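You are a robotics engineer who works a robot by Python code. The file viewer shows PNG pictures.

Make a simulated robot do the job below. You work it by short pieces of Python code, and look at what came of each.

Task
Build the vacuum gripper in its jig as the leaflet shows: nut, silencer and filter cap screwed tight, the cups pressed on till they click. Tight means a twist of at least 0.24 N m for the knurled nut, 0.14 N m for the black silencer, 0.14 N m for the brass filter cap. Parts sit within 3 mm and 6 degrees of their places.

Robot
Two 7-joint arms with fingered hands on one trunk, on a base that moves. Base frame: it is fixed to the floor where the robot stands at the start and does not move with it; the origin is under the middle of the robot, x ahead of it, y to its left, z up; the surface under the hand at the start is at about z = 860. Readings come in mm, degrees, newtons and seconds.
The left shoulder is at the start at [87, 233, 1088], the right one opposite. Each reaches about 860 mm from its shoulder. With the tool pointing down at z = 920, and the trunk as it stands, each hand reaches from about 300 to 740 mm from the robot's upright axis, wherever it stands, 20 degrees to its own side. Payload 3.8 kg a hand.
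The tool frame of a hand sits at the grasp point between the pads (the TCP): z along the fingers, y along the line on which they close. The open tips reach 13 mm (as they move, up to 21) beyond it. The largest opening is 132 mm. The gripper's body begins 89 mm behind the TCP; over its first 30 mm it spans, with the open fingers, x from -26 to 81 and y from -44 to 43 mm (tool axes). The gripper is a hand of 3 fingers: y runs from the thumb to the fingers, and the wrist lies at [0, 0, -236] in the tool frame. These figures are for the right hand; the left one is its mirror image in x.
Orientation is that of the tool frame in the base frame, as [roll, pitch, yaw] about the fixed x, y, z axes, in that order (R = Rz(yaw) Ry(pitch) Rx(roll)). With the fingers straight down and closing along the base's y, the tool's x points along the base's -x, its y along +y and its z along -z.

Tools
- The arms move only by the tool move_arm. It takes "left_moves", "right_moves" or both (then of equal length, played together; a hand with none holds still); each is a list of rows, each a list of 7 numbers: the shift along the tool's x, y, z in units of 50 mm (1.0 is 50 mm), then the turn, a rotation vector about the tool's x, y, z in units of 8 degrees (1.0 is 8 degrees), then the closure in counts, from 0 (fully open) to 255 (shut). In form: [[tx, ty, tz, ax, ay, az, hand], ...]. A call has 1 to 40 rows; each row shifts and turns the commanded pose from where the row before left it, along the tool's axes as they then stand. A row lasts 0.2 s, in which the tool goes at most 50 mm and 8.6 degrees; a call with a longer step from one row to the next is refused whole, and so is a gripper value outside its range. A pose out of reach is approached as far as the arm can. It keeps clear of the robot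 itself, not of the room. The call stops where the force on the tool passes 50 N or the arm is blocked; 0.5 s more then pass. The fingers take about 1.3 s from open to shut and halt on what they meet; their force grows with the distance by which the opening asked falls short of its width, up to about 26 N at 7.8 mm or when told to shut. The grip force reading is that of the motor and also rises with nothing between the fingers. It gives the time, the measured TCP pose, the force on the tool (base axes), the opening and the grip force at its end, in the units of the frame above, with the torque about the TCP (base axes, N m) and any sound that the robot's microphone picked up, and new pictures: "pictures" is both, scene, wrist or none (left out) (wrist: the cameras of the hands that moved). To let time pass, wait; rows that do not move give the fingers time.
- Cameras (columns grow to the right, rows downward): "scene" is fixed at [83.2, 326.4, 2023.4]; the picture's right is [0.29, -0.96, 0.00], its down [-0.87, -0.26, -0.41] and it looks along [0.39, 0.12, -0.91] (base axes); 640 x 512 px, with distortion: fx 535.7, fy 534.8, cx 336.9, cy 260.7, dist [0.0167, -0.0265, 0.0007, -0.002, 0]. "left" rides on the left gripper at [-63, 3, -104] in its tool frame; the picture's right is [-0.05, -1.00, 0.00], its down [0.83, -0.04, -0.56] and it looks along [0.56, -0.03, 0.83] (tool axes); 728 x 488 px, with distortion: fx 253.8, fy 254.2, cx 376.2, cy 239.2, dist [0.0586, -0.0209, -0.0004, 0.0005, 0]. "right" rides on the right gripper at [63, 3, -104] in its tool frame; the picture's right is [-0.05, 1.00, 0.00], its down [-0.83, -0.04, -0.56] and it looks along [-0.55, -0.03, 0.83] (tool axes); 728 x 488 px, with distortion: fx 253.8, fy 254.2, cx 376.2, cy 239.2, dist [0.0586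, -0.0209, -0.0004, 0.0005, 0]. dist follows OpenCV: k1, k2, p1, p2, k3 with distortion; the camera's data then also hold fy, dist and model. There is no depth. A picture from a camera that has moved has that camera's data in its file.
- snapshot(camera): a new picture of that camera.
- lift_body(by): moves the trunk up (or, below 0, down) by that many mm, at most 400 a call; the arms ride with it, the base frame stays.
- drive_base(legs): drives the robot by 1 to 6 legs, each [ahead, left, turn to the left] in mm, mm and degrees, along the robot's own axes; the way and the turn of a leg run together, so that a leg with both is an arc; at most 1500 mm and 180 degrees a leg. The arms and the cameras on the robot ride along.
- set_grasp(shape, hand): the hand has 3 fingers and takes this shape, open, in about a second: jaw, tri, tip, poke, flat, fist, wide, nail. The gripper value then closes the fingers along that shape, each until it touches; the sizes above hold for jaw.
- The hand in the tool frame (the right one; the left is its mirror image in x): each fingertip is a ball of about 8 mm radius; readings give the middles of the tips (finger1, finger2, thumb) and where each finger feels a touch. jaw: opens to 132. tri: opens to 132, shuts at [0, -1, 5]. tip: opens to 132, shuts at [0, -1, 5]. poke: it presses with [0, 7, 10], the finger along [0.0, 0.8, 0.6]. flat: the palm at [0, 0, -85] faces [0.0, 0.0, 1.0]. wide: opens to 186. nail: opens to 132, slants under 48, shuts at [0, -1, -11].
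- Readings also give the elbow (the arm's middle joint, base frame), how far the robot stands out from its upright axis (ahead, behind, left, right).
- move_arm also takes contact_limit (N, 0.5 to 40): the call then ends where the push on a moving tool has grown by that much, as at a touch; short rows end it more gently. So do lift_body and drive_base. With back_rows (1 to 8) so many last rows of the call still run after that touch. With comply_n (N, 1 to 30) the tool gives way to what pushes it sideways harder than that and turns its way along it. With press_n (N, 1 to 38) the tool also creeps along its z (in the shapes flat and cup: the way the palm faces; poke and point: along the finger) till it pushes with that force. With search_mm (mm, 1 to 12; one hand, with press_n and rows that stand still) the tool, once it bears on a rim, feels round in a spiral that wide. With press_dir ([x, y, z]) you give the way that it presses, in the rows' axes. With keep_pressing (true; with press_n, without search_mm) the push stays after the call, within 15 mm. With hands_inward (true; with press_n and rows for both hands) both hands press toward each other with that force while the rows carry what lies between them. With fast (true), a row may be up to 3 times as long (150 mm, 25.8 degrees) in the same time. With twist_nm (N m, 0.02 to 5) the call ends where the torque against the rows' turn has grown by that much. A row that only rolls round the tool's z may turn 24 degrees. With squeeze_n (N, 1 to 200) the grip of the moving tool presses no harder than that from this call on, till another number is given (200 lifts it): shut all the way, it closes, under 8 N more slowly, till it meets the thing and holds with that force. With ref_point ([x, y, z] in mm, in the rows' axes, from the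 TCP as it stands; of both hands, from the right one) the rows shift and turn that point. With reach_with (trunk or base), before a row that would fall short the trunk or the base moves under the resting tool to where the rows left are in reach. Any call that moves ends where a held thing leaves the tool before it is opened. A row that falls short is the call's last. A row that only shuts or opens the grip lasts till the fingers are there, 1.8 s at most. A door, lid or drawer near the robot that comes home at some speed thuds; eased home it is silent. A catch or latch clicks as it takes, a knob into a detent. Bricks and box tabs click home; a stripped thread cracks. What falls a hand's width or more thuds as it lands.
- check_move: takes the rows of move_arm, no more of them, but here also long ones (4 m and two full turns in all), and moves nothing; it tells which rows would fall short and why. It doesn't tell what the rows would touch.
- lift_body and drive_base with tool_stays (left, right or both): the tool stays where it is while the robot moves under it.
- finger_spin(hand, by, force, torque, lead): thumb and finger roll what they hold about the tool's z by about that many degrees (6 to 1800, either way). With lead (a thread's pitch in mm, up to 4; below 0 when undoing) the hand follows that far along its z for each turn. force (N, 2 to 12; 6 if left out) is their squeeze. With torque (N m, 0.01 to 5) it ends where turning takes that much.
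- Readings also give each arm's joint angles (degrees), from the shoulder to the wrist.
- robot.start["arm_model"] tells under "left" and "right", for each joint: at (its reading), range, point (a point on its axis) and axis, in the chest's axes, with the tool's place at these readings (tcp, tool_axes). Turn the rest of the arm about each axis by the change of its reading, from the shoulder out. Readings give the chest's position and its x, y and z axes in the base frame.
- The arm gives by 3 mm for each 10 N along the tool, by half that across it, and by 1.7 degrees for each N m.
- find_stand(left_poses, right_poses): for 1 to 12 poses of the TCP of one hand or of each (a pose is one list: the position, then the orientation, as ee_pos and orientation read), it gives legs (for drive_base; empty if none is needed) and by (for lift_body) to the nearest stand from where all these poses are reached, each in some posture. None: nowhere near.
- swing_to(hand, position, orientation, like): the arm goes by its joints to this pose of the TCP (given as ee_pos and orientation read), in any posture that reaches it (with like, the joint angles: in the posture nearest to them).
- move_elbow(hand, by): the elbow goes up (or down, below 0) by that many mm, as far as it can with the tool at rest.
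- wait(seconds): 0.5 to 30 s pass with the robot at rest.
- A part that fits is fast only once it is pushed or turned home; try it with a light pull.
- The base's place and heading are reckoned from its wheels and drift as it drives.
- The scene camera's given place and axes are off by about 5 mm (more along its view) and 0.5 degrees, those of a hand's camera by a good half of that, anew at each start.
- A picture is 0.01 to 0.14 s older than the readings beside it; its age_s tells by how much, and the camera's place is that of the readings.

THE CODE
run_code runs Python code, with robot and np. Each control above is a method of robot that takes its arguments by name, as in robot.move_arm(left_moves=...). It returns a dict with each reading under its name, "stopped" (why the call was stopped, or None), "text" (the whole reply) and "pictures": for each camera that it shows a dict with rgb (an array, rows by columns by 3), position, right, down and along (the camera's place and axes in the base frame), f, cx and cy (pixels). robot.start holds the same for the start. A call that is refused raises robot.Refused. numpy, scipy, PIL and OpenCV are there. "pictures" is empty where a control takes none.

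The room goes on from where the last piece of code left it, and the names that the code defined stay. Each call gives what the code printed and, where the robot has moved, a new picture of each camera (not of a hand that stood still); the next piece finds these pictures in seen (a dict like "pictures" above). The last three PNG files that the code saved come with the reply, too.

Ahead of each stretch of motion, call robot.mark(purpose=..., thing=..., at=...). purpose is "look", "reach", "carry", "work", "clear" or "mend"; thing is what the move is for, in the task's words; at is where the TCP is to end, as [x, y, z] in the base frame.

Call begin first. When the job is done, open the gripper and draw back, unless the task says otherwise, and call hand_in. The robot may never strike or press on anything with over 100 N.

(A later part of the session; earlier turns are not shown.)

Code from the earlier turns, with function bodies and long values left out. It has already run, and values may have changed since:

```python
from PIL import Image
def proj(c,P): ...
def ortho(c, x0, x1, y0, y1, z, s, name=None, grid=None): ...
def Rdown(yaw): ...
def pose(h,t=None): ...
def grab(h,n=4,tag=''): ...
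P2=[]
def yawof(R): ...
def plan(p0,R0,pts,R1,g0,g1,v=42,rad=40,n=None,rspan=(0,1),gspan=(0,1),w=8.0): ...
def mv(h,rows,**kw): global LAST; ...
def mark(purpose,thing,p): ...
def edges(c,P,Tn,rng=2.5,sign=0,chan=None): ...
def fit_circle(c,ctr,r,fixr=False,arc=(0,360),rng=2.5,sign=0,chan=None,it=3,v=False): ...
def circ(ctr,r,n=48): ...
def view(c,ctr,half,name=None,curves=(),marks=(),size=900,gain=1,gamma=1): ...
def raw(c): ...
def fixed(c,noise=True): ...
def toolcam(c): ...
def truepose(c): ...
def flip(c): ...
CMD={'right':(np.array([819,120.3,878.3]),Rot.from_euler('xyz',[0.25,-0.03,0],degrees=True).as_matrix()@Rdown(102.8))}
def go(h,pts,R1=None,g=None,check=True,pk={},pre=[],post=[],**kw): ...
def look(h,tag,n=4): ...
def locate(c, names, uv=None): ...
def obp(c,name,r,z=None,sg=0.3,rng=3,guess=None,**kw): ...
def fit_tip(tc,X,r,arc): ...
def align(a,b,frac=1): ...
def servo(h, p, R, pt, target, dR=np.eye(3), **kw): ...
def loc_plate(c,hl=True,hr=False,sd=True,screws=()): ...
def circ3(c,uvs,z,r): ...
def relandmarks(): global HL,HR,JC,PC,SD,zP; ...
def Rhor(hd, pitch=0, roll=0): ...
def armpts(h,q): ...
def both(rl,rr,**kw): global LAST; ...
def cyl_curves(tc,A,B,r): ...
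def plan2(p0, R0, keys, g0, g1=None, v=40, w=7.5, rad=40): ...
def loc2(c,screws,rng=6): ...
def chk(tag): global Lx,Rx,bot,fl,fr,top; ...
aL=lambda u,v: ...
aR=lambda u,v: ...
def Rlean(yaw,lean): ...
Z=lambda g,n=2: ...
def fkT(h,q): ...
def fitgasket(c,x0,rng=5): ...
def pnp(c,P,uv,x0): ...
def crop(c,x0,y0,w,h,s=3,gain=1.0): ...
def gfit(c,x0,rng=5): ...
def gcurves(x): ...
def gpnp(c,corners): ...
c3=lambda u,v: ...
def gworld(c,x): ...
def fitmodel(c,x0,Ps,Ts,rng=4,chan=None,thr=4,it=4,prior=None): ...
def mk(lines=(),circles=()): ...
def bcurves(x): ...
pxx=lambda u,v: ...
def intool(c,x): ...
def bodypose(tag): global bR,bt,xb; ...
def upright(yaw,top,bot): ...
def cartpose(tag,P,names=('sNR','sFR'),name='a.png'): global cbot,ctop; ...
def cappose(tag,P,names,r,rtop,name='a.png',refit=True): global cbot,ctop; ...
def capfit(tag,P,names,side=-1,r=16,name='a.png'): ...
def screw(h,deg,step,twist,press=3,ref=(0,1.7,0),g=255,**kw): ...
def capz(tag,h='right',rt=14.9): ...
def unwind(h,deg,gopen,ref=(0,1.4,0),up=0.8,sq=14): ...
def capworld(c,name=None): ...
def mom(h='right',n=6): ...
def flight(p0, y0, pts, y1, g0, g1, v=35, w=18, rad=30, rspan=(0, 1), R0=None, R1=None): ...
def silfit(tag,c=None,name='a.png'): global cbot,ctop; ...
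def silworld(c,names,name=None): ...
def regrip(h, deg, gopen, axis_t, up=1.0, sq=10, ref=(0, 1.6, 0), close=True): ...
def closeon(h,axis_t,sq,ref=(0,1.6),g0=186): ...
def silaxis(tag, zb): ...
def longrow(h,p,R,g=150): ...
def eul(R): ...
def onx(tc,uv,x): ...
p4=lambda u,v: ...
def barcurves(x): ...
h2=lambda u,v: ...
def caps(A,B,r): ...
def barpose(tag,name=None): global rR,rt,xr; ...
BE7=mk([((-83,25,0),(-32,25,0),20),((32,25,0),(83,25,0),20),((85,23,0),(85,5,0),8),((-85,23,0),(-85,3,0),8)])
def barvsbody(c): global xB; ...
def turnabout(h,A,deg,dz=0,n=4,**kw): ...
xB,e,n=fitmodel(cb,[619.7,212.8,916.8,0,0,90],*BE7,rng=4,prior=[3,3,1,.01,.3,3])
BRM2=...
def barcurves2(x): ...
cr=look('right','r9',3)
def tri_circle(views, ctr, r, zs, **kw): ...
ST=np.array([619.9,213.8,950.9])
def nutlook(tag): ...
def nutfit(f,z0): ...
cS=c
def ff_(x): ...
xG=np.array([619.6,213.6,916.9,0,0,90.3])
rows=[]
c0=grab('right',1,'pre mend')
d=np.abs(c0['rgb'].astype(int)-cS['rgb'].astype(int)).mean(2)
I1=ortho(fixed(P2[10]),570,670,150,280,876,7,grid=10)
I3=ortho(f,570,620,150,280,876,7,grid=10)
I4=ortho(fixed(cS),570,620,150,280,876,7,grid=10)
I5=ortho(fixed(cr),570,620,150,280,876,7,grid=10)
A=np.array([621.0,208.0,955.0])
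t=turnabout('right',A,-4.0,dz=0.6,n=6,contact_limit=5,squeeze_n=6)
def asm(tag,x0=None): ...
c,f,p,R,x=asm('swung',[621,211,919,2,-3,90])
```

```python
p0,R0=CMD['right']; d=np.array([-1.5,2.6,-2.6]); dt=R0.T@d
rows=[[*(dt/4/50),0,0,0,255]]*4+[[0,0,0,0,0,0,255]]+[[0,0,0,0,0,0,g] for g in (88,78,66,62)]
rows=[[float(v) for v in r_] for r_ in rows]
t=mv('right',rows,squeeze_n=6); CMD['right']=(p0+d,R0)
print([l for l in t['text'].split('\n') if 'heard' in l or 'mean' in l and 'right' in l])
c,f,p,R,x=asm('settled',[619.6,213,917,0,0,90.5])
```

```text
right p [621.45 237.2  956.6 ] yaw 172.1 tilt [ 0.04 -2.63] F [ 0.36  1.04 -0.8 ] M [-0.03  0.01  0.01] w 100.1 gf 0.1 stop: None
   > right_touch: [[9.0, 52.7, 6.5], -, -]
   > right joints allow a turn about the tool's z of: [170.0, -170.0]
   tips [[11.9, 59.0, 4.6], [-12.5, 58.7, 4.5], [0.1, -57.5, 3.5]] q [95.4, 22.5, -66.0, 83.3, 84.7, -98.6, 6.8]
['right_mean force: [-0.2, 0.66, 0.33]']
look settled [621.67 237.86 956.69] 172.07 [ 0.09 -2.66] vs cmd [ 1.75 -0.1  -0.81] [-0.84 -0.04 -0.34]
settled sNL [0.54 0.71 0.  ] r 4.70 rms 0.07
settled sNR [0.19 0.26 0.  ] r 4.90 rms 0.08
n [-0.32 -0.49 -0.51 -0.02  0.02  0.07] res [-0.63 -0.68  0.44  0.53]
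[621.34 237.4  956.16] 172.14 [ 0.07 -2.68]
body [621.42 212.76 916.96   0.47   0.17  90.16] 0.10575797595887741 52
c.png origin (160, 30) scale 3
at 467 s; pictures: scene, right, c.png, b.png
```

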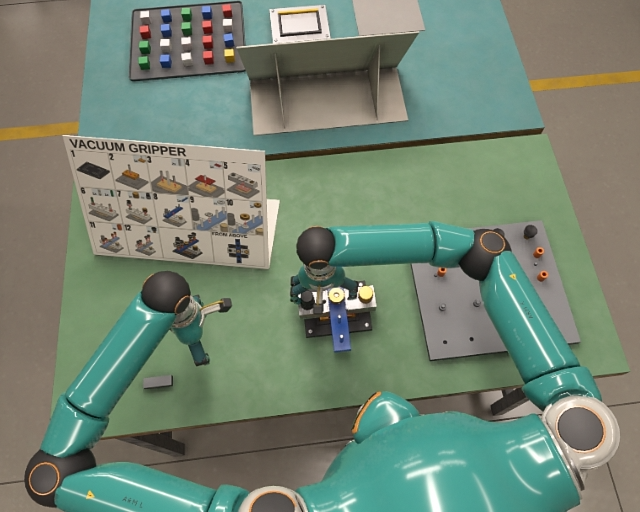

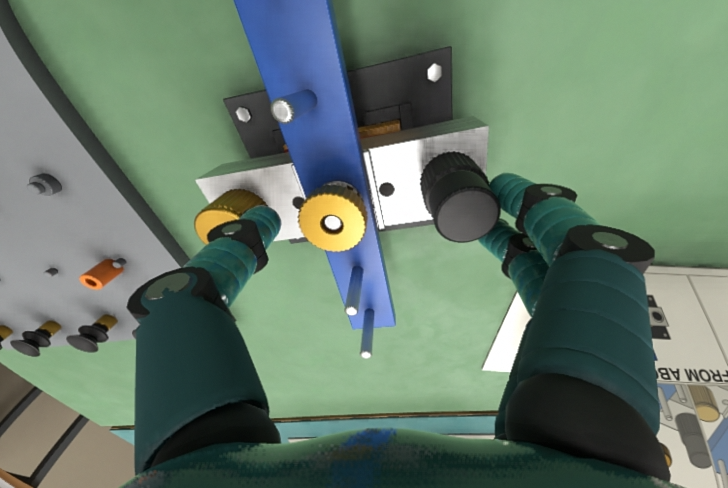

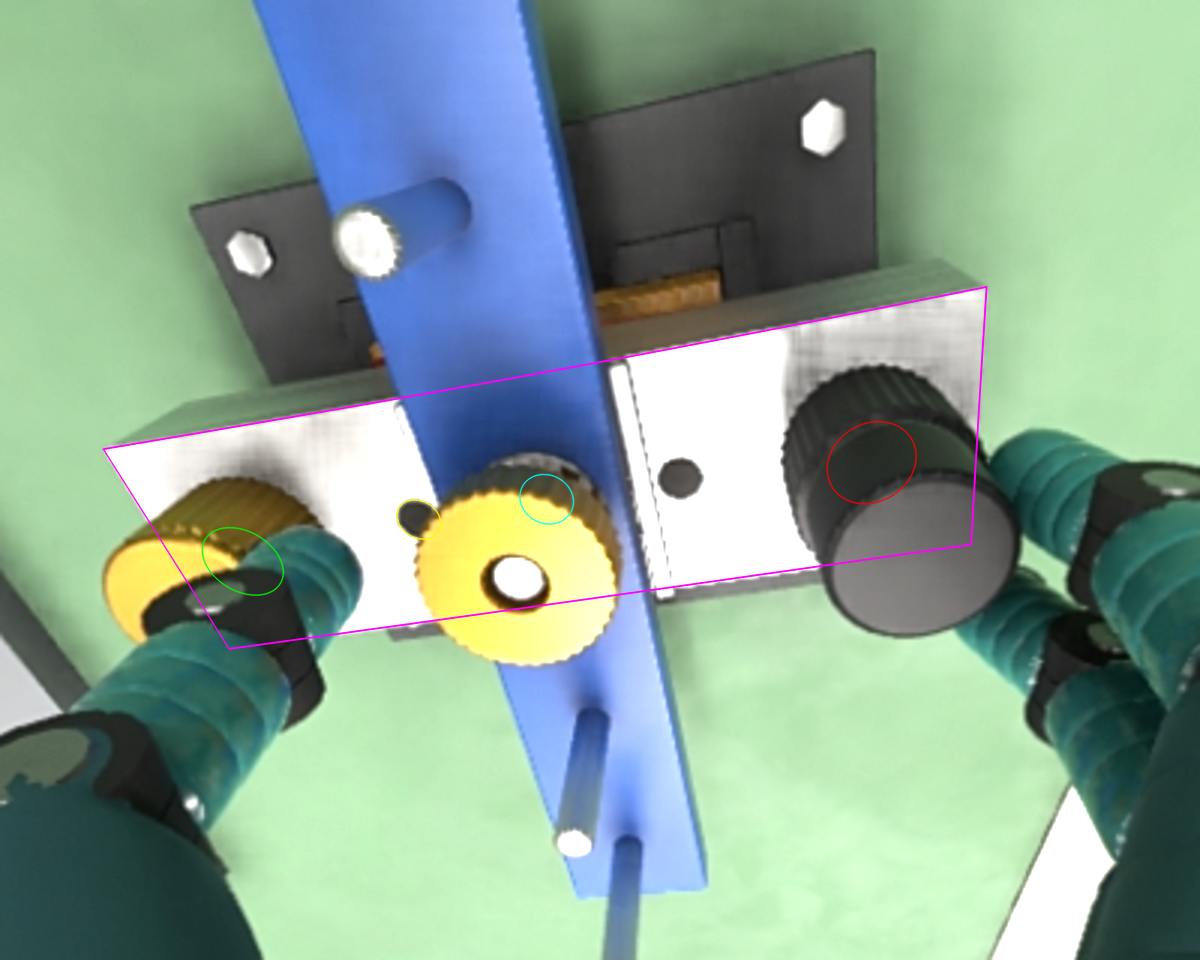

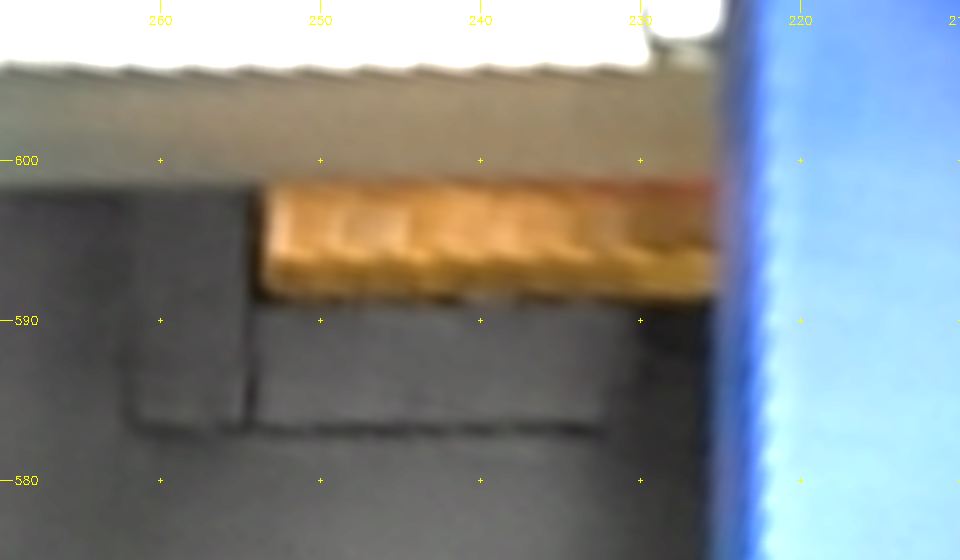

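```python
p0,R0=CMD['right']
pre=[[0,1.0/50,0,0,0,0,52],[0,1.0/50,0,0,0,0,46]]
pm=p0+R0@np.array([0,2.,0])
tp=np.array([620.5,211.5,984.])
mark('mend','knurled nut',tp)
rows=pre+plan(pm,R0,[pm+[0,0,30],tp],Rdown(180),46,150,v=14,rad=8,rspan=(0.3,1),gspan=(0.5,1))
print(len(rows),robot.check_move(right_moves=rows)['text'][:22])
t=mv('right',rows,squeeze_n=200); CMD['right']=(tp,Rdown(180))
print([l for l in t['text'].split('\n') if 'heard' in l or 'mean' in l and 'right' in l])
c,f,p,R=nutlook('after mend')
x,res,n=fitmodel(f,xB,*BE7,rng=4,prior=[3,3,3,3,3,3]); print('body',x,res,n)
xb,res,n=fitmodel(f,[621,212.7,929.2,0,0,180],*BRM2,rng=4,chan=(0,-1,1)); print('bar',xb,res,n)
Image.fromarray(np.vstack([np.clip(ortho(q,570,660,120,305,884,7,grid=10)*1.3,0,255).astype(np.uint8) for q in (f,fixed(cr))])).save('b.png')
view(f,[380,190],(170,140),'c.png',curves=bcurves(xB),size=1360,gain=1.2)
```

```text
8 every row is in reach

right p [623.01 210.19 983.5 ] yaw 179.7 tilt [ 0.1 -0.9] F [ 0.41  0.91 -0.5 ] M [ 0.04 -0.01  0.04] w 60.5 gf 10.6 stop: None
   > right joints allow a turn about the tool's z of: [170.0, -170.0]
   tips [[12.1, 37.2, 5.7], [-12.9, 36.9, 6.1], [0.1, -41.6, 3.6]] q [95.0, 28.3, -62.8, 89.6, 86.9, -100.3, 0.0]
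[]
look after mend [623.3  210.51 983.66] 179.70 [ 0.09 -0.94] vs cmd [ 2.8  -0.99 -0.34] [-0.94 -0.09 -0.3 ]
after mend sNL [ 1.29 -0.59  0.  ] r 4.81 rms 0.13
after mend sNR [ 1.15 -0.72  0.  ] r 4.82 rms 0.08
n [-0.94  0.49 -0.14  0.03  0.06  0.03] res [ 0.01 -0.46  0.21  0.05]
[622.24 211.1  983.45] 179.73 [ 0.03 -0.9 ]
body [621.37 213.13 917.03   0.41   0.39  90.18] 0.09976972116615225 54
bar [620.27 213.04 929.3    0.01  -0.53 179.43] 0.15225131707116735 128
c.png origin (210, 50) scale 4
at 469 s; pictures: scene, right, b.png, c.png
```

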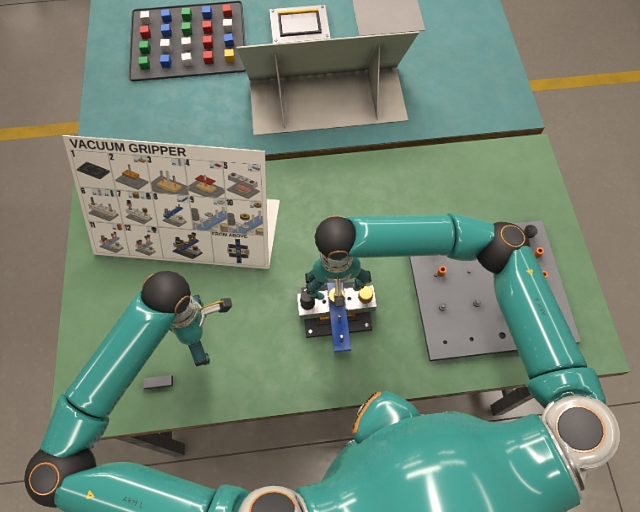

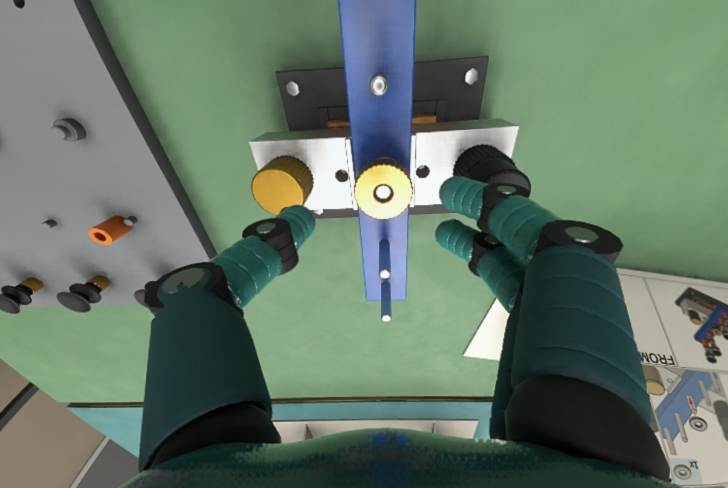

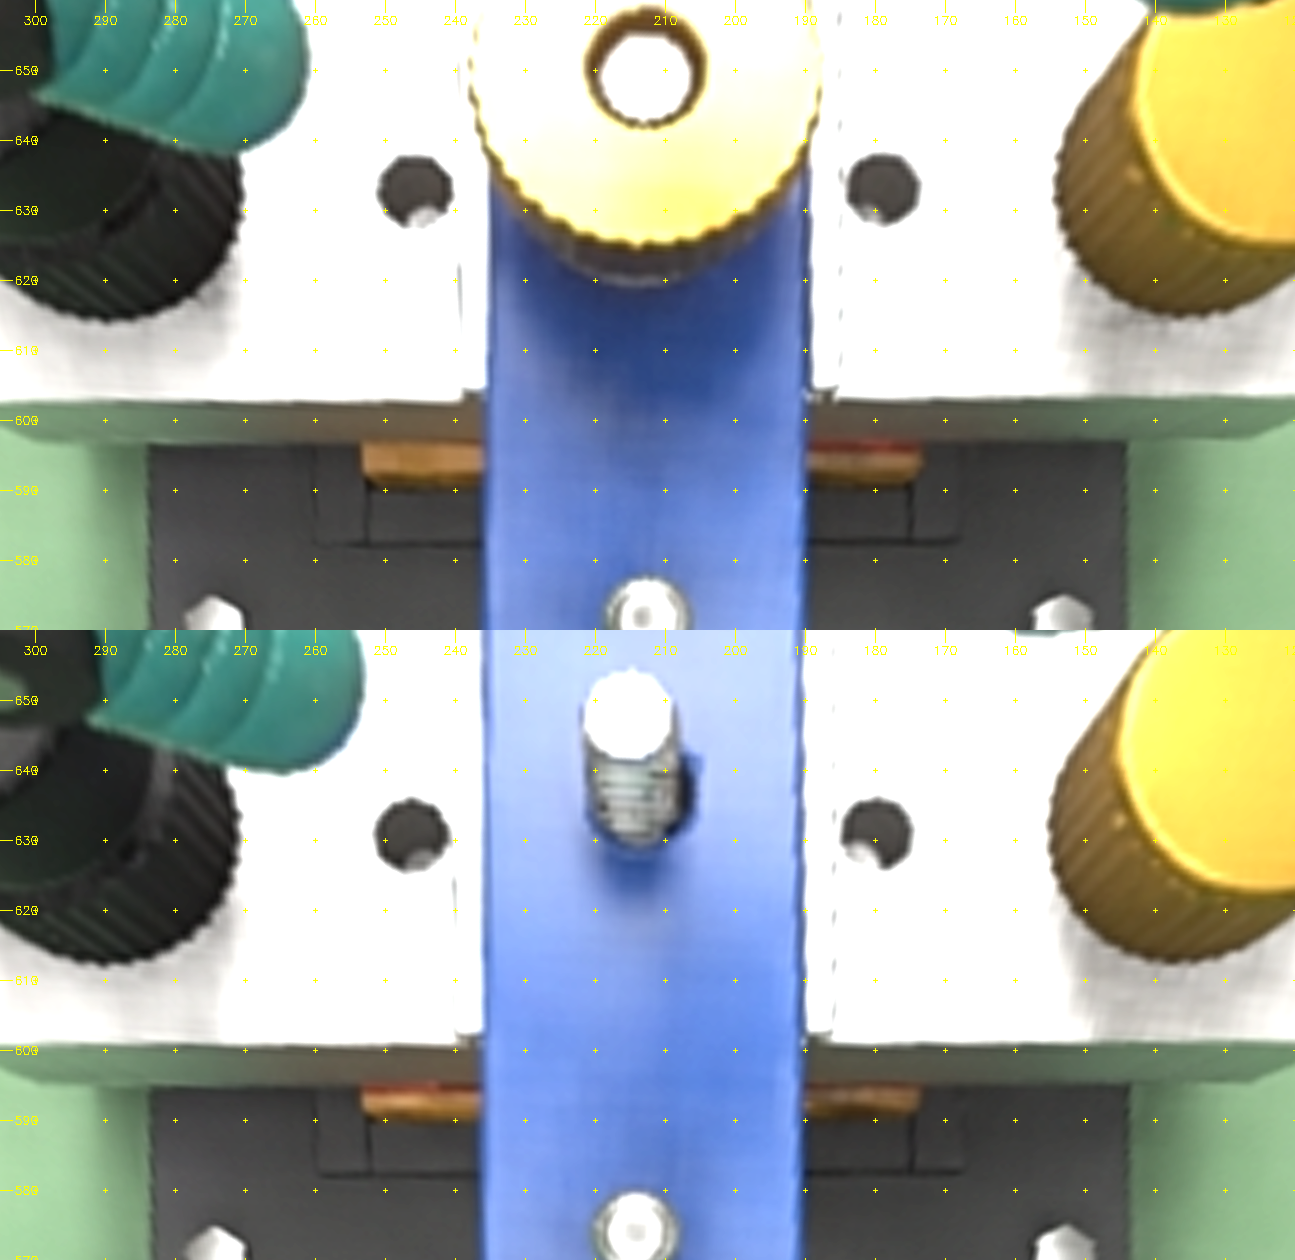

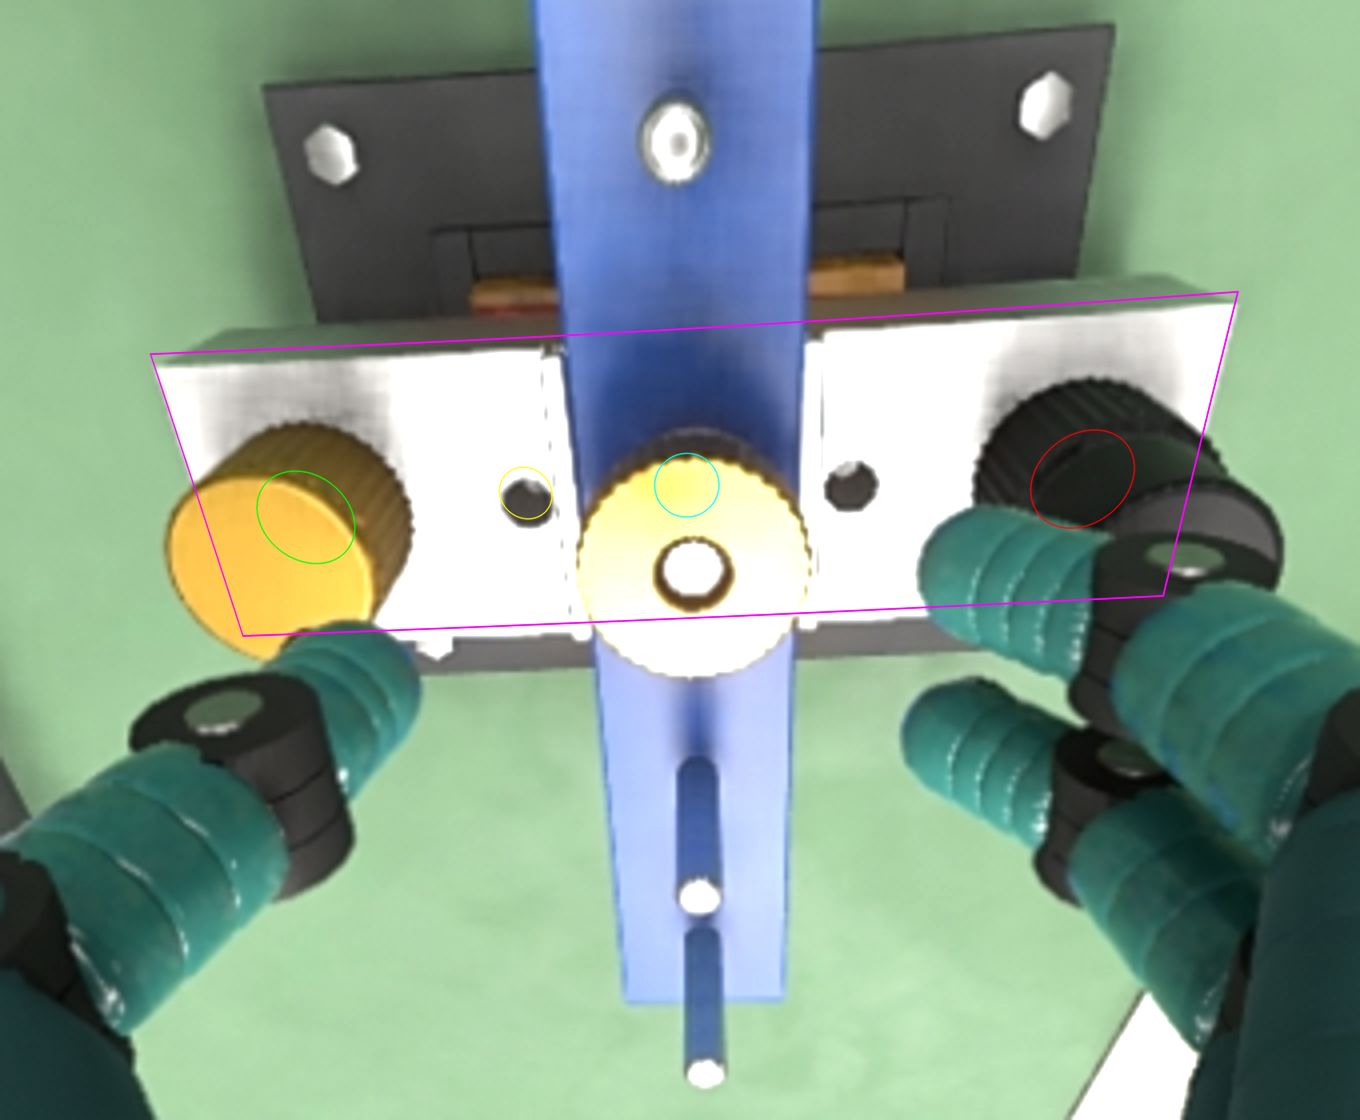

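```python
xB=np.array([621.3,213.0,916.95,0,0,90.2]); cM=c
def nutmeas(f,c0=None):
    s0=ST if c0 is None else c0
    o=fit_circle(f,s0,4.1,rng=1.5,it=3); print('stud top',o)
    best=[]
    for z in np.arange(946,955.1,0.5):
        g=np.array([o[0][0],o[0][1],z]); a=np.radians(np.linspace(0,360,90,endpoint=False))
        P=g+16.45*np.c_[np.cos(a),np.sin(a),0*a]; Tn=np.c_[-np.sin(a),np.cos(a),0*a]
        e,s_,n=edges(f,P,Tn,1.2,0,None); dd=np.linalg.norm(e-proj(f,P),axis=1)
        best.append((float(np.sum(s_*np.exp(-dd**2/0.3))),z))
    print('nut top',sorted(best)[-3:][::-1]); return o[0],sorted(best)[-1][1]
s_top,zn=nutmeas(f,np.array([620.6,212.8,950.9]))
print(fit_circle(f,[*s_top[:2],zn],16.45,rng=2,arc=(60,300)),fit_circle(f,[*s_top[:2],zn],5.85,rng=1.2,arc=(-100,100)))
view(f,s_top,40,'a.png',curves=[circ(s_top,4.1),circ([*s_top[:2],zn],16.45),circ([*s_top[:2],zn],5.85)],size=960)
```

```text
stud top (array([620.48, 213.53, 950.9 ]), np.float64(4.121832068136356), np.float64(0.10236340362174658))
nut top [(4180.502278144785, np.float64(953.0)), (3637.1405400102763, np.float64(952.5)), (3592.894404358164, np.float64(953.5))]
(array([620.94, 213.5 , 953.  ]), np.float64(16.949866037340676), np.float64(0.2755530910636967)) (array([620.37, 213.59, 953.  ]), np.float64(5.865043619761942), np.float64(0.07700286541992604))
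a.png origin (343, 152) scale 12
at 469 s; pictures: a.png
```

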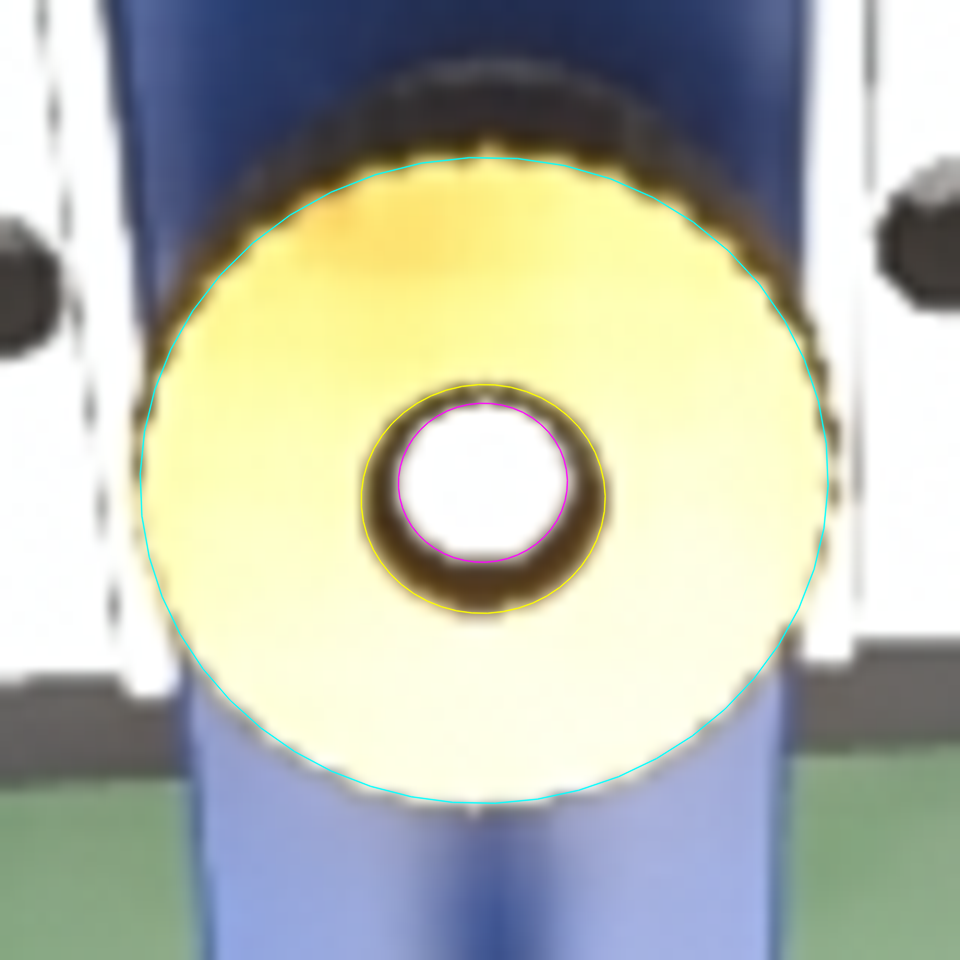

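```python
ST=np.array([620.45,213.55,950.9])
R1=Rdown(340); tp=ST-R1@np.array([0,1.8,0]); tp[2]=967
tq=tp+np.array([-1.2,0.6,0])
mark('reach','knurled nut',[tp[0],tp[1],953.5])
p0,R0=CMD['right']
rows=flight(p0,180,[np.array([tq[0],tq[1],978]),tq],340,150,178,v=10,w=21,rad=5,rspan=(0,0.9))
print(len(rows),robot.check_move(right_moves=rows,fast=True)['text'][:22] if False else '')
t=mv('right',rows,fast=True); CMD['right']=(tq,R1)
c=look('right','nut regrip 1',3); f=fixed(c)
Image.fromarray(c['rgb']).resize((1456,976),Image.BICUBIC).save('b.png')
tf=flip(toolcam(c)); p,R=truepose(c)
def nut_in_tool(c,zn):
    tf=flip(toolcam(c)); p,R=truepose(c); g=R.T@(np.array([ST[0],ST[1],zn])-p); g=g*[1,-1,-1]
    o=fit_circle(tf,g,16.6,fixr=False,rng=3,arc=(100,260)); o2=fit_circle(tf,o[0],5.85,rng=1.2,arc=(110,250))
    print('pred',g*[1,-1,-1],'rim',o[0]*[1,-1,-1],'%.2f'%o[1],'hole',o2[0]*[1,-1,-1],'%.2f'%o2[1])
    view(tf,o[0],50,'a.png',curves=[circ(o[0],o[1]),circ(o2[0],o2[1]),circ([0,-1.8,g[2]],16.6)],size=900)
    return (o[0]+o2[0])/2*[1,-1,-1]
nt=nut_in_tool(c,953)
```

```text
12 
right p [620.9  213.54 965.3 ] yaw 339.7 tilt [-0.19 -1.1 ] F [-0.47  0.43 -0.1 ] M [ 0.02  0.04 -0.01] w 42.1 gf 0.0 stop: None
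   > right joints allow a turn about the tool's z of: [330.0, -10.0]
   tips [[11.6, 27.4, 4.9], [-11.7, 28.4, 5.0], [0.0, -28.4, 4.7]] q [95.2, 28.0, -66.4, 89.1, 87.3, -96.9, -160.1]
look nut regrip 1 [620.85 214.24 965.57] 339.71 [-0.19 -1.03] vs cmd [ 0.98 -1.6  -1.43] [-1.03  0.19 -0.29]
pred [-0.17  0.56 12.58] rim [ 0.58  0.72 12.58] 16.76 hole [ 1.63  0.86 12.58] 6.45
a.png origin (329, 160) scale 9
at 472 s; pictures: scene, right, b.png, a.png
```

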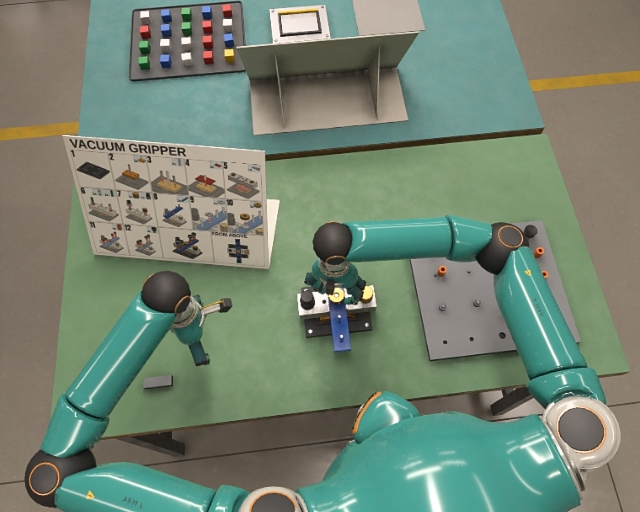

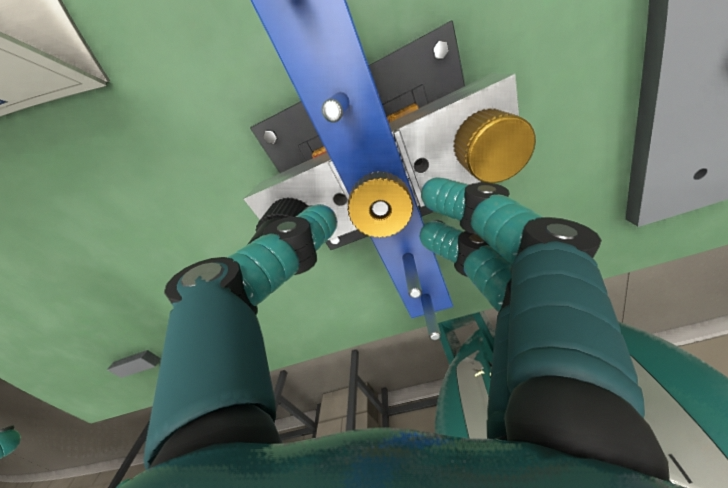

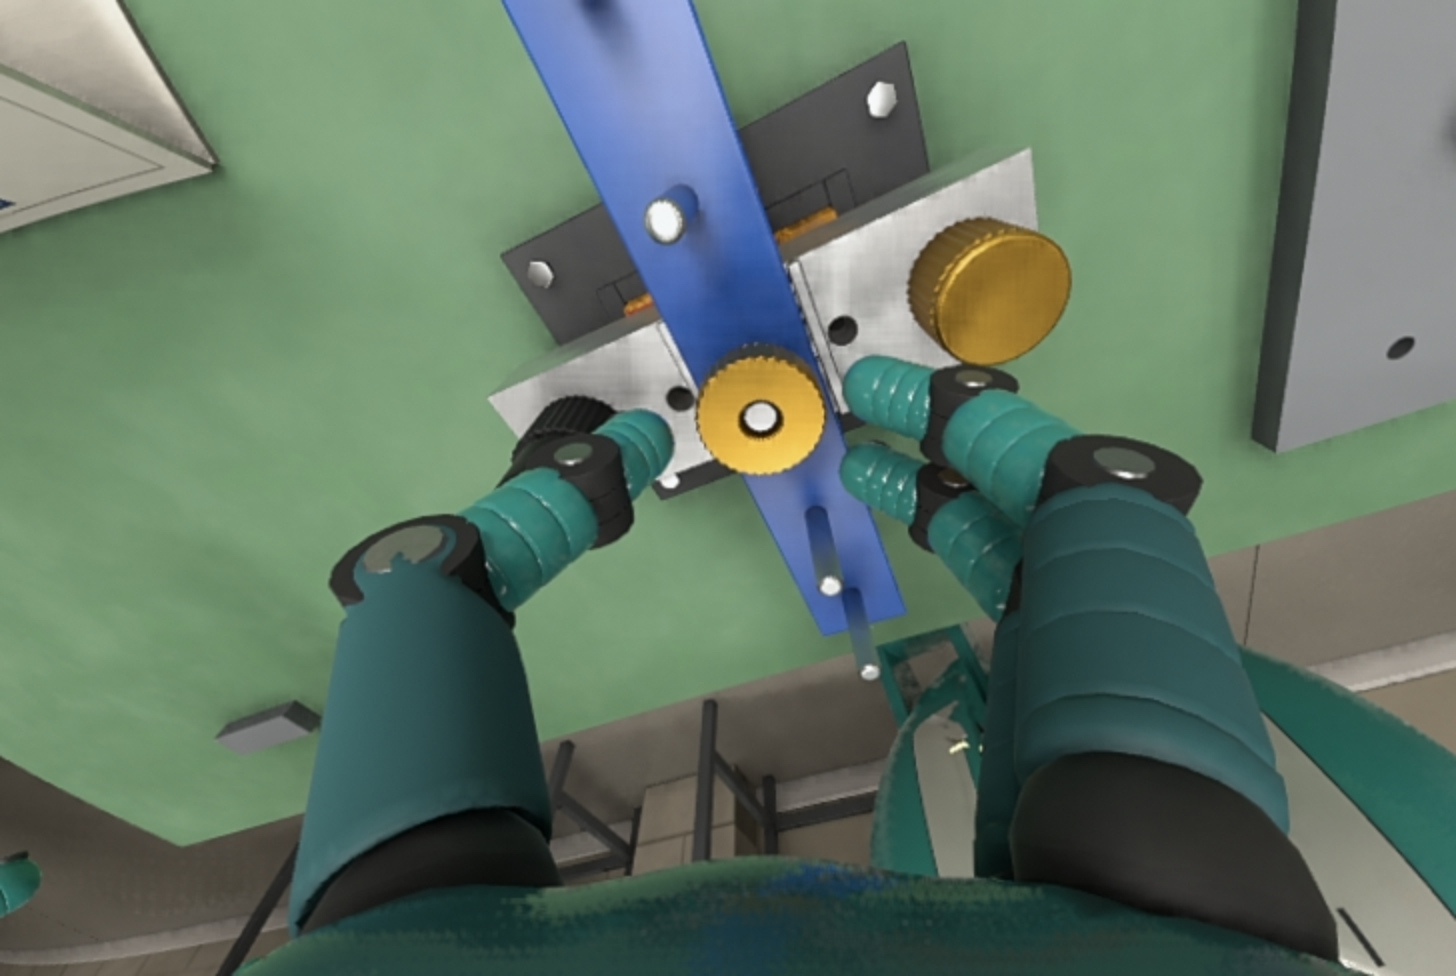

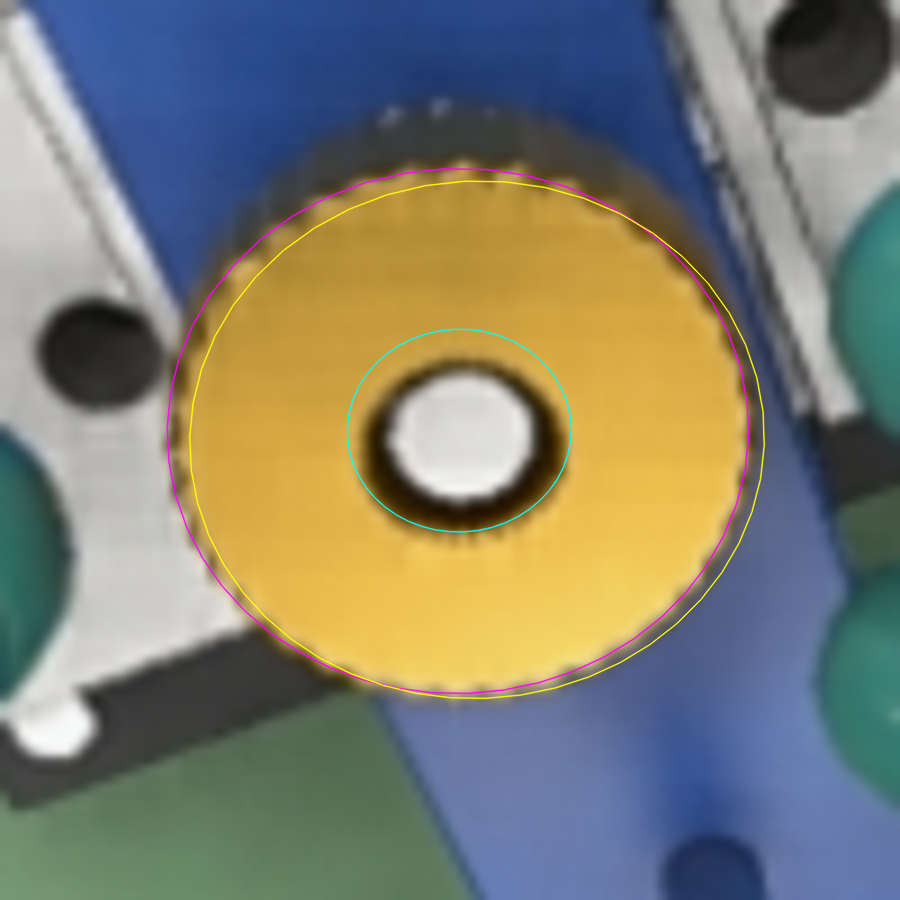

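```python
def lower_on(h,c,nt,want,g,gain=0.6,v=4,level=True,dzs=1.0,**kw):
    # bring the point nt (tool frame now) to 'want' (tool frame after), levelling the hand
    p,R=truepose(c); Rn=Rdown(yawof(R)) if level else R
    A=p+R@nt; pn=A-Rn@np.array(want,float); d=pn-p; d[:2]*=gain; d[2]*=dzs
    CMD[h]=(p,R); t=go(h,[p+d],Rn,g=g,pk=dict(v=v),**kw); print('asked',d); return t
t=lower_on('right',c,np.array([0.5,0.75,12.6]),[0,1.8,0.6],182,contact_limit=4)
c=look('right','nut regrip 1b',3); nt=nut_in_tool(c,953)
```

```text
right p [620.92 215.29 954.3 ] yaw 339.6 tilt [0. 0.] F [0.36 0.06 0.3 ] M [-0.03 -0.01  0.  ] w 36.7 gf 0.1 stop: None
   > right joints allow a turn about the tool's z of: [330.0, -10.0]
   tips [[11.3, 26.9, 5.8], [-11.9, 27.5, 4.7], [-0.1, -28.5, 5.3]] q [93.8, 28.3, -66.7, 89.8, 86.1, -95.3, -160.1]
asked [  0.47   0.35 -11.98]
look nut regrip 1b [620.77 215.44 954.57] 339.65 [ 0.03 -0.05] vs cmd [-0.56  0.85  0.99] [-0.05 -0.03 -0.06]
pred [0.36 1.89 1.58] rim [-0.46  1.81  1.58] 16.69 hole [0.44 1.8  1.58] 6.26
a.png origin (332, 172) scale 9
at 473 s; pictures: scene, right, a.png
```

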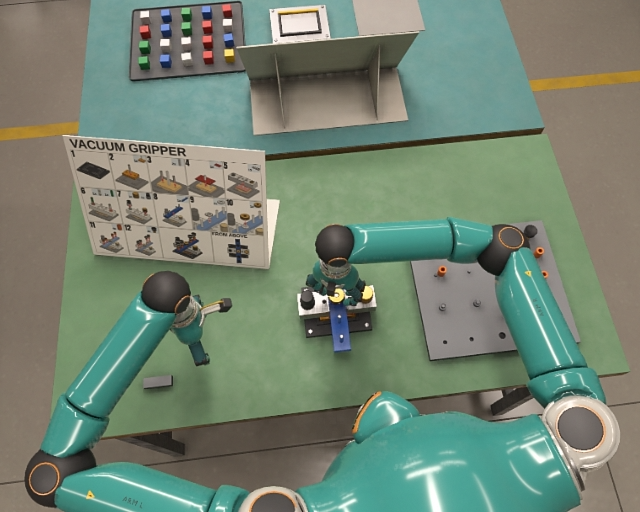

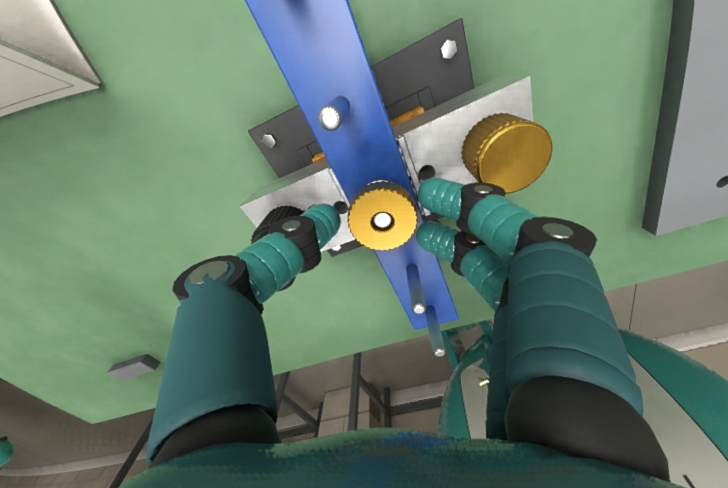

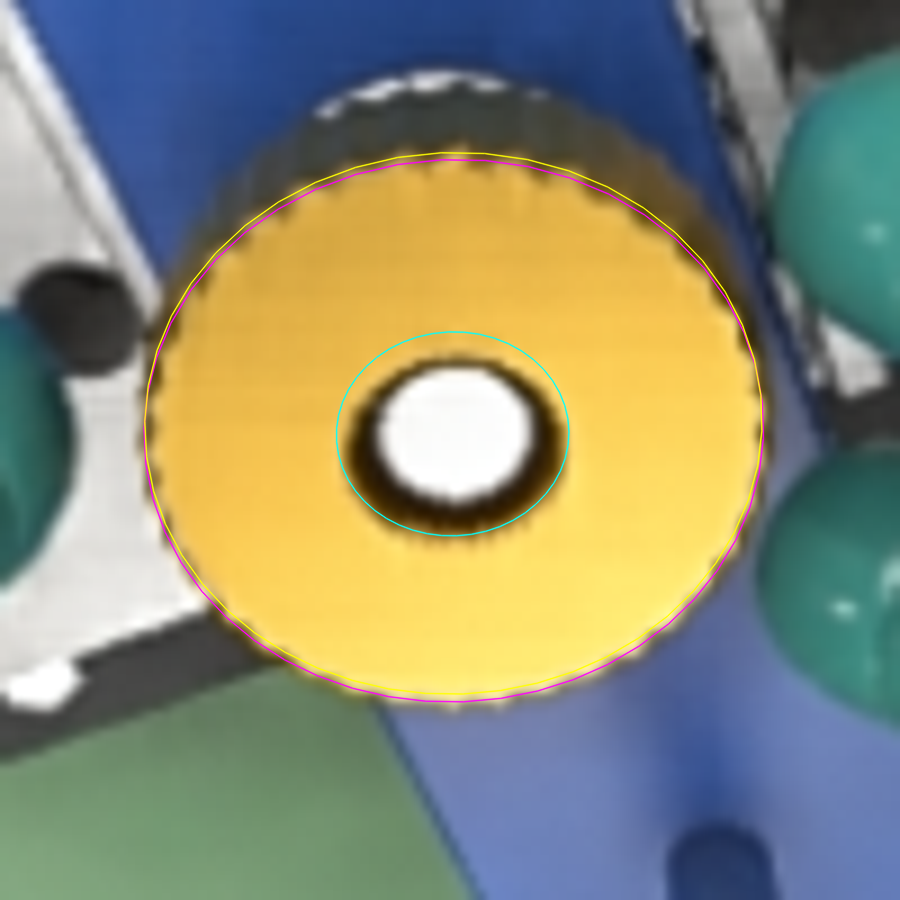

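```python
mark('work','knurled nut',[620.5,212,951])
t=mv('right',[[-0.15/50,0,0.7/50,0,0,0,190]]+[[0,0,0,0,0,0,g] for g in (200,215,255,255)],squeeze_n=8); CMD['right']=pose('right')
t=screw('right',318,12,0.1,press=2.5,ref=(0,1.8,0))
c=look('right','nut s1',3)
Image.fromarray(c['rgb']).resize((1456,976),Image.BICUBIC).save('b.png')
view(flip(toolcam(c)),[0,-1.8,0],50,'a.png',size=900)
```

```text
right p [620.86 214.66 955.3 ] yaw 339.6 tilt [0. 0.] F [ 1.52  1.18 -0.8 ] M [-0.02  0.04  0.01] w 29.6 gf 8.0 stop: None
   > right_touch: [[8.1, 17.5, 5.1], [-8.8, 15.6, 3.7], [2.4, -15.4, 3.2]]
   > right joints allow a turn about the tool's z of: [330.0, -10.0]
   tips [[12.6, 21.4, 4.7], [-11.7, 21.7, 4.4], [0.3, -22.4, 3.8]] q [93.8, 28.3, -66.7, 90.0, 86.1, -95.3, -159.9]
right p [618.65 213.9  952.2 ] yaw 21.7 tilt [0.19 0.07] F [0.49 0.11 2.5 ] M [-0.02 -0.04  0.04] w 28.4 gf 8.2 stop: None
   > right_touch: [[8.4, 17.0, 5.0], [-9.3, 16.2, 3.7], [1.3, -15.6, 4.2]]
   > right joints allow a turn about the tool's z of: [20.0, -330.0]
   tips [[12.6, 21.4, 4.7], [-11.7, 21.7, 4.4], [0.5, -20.6, 3.6]] q [79.4, 18.3, -45.8, 90.1, 67.1, -113.8, 153.9]
turned 317.9 (q7 313.8) sank 3.10 ['right_moment: [0.0, -0.04, 0.04]']
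look nut s1 [618.07 214.66 952.33] 21.66 [0.18 0.05] vs cmd [-0.57  0.77  0.13] [-0.02  0.01 -0.04]
a.png origin (332, 172) scale 9
at 480 s; pictures: scene, right, b.png, a.png
```

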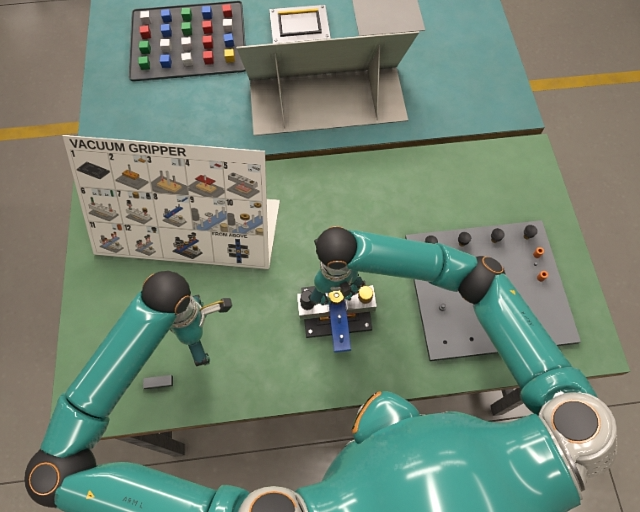

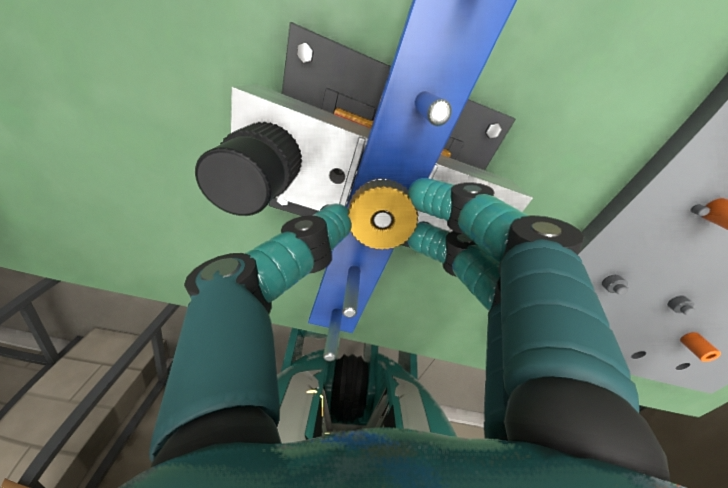

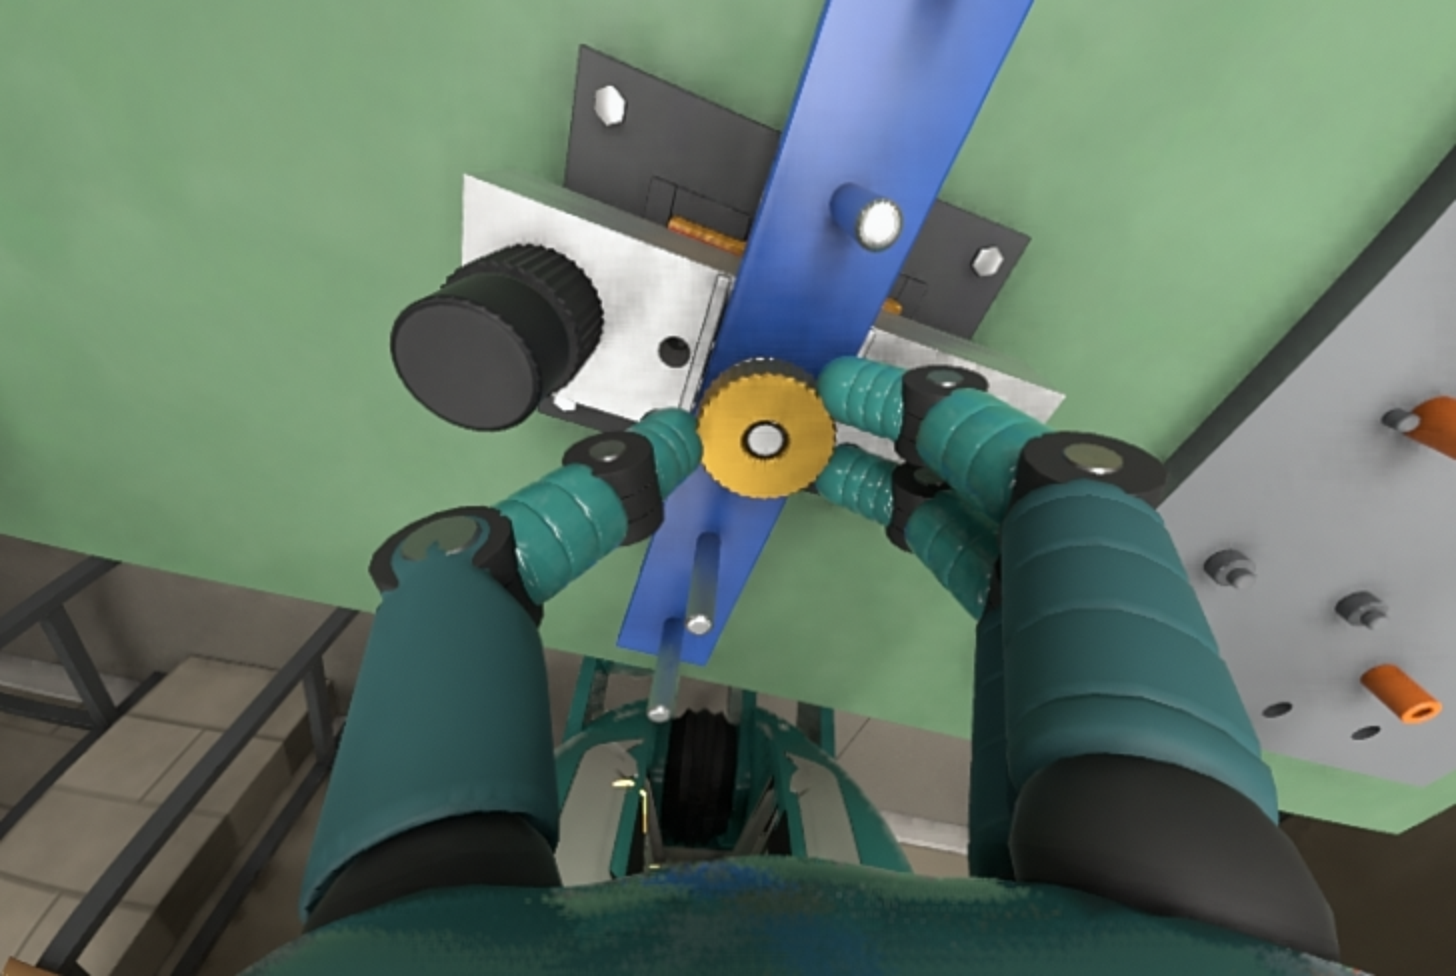

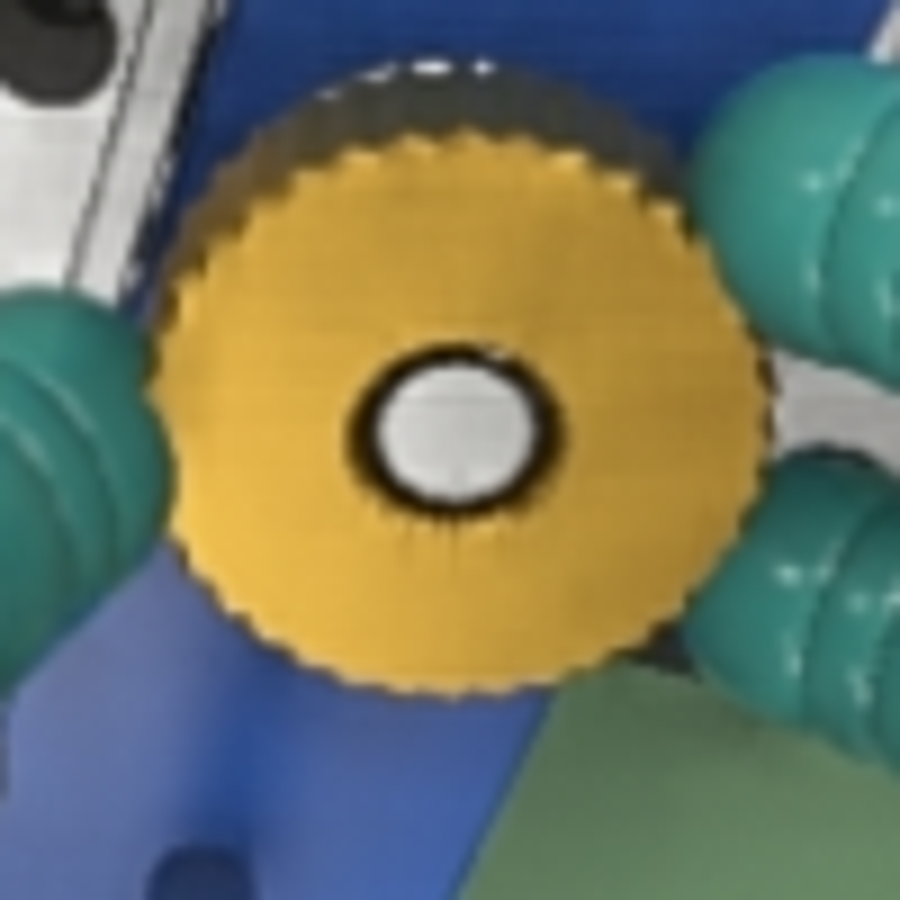

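```python
def rewind(h,deg,g=180,up=10,down=10,ref=(0,1.8,0)):
    n=int(np.ceil(deg/23.))+1; k=np.minimum(np.minimum(np.arange(n)+1.1,n-np.arange(n)+.1)/2.0,1); a=deg*k/k.sum()
    rows=[[0,0,0,0,0,0,g],[0,0,-up*.5/50,0,0,0,g],[0,0,-up*.5/50,0,0,0,g]]+[[0,0,0,0,0,-float(x)/8,g] for x in a]+[[0,0,down*x/50,0,0,0,g] for x in (.3,.45,.25)]
    t=mv(h,rows,ref_point=list(ref)); CMD[h]=pose(h); return t
t=rewind('right',318,180,up=11,down=9.5)
c=look('right','nut regrip 2',3); nt=nut_in_tool(c,951)
```

```text
right p [620.3  215.13 953.6 ] yaw 339.8 tilt [-0.19  0.07] F [-0.05 -0.85  0.1 ] M [-0.05  0.    0.01] w 38.4 gf 0.2 stop: None
   > right joints allow a turn about the tool's z of: [330.0, -10.0]
   tips [[11.7, 26.9, 5.0], [-12.2, 27.3, 4.7], [-0.1, -28.5, 3.8]] q [94.2, 28.6, -67.6, 89.9, 86.8, -94.4, -160.1]
look nut regrip 2 [620.93 215.82 953.54] 339.75 [-0.12  0.01] vs cmd [ 0.63  0.69 -0.06] [-0.06 -0.07 -0.05]
pred [0.34 2.29 2.54] rim [0.48 1.47 2.54] 16.79 hole [1.75 1.47 2.54] 6.62
a.png origin (331, 169) scale 9
at 485 s; pictures: scene, right, a.png
```

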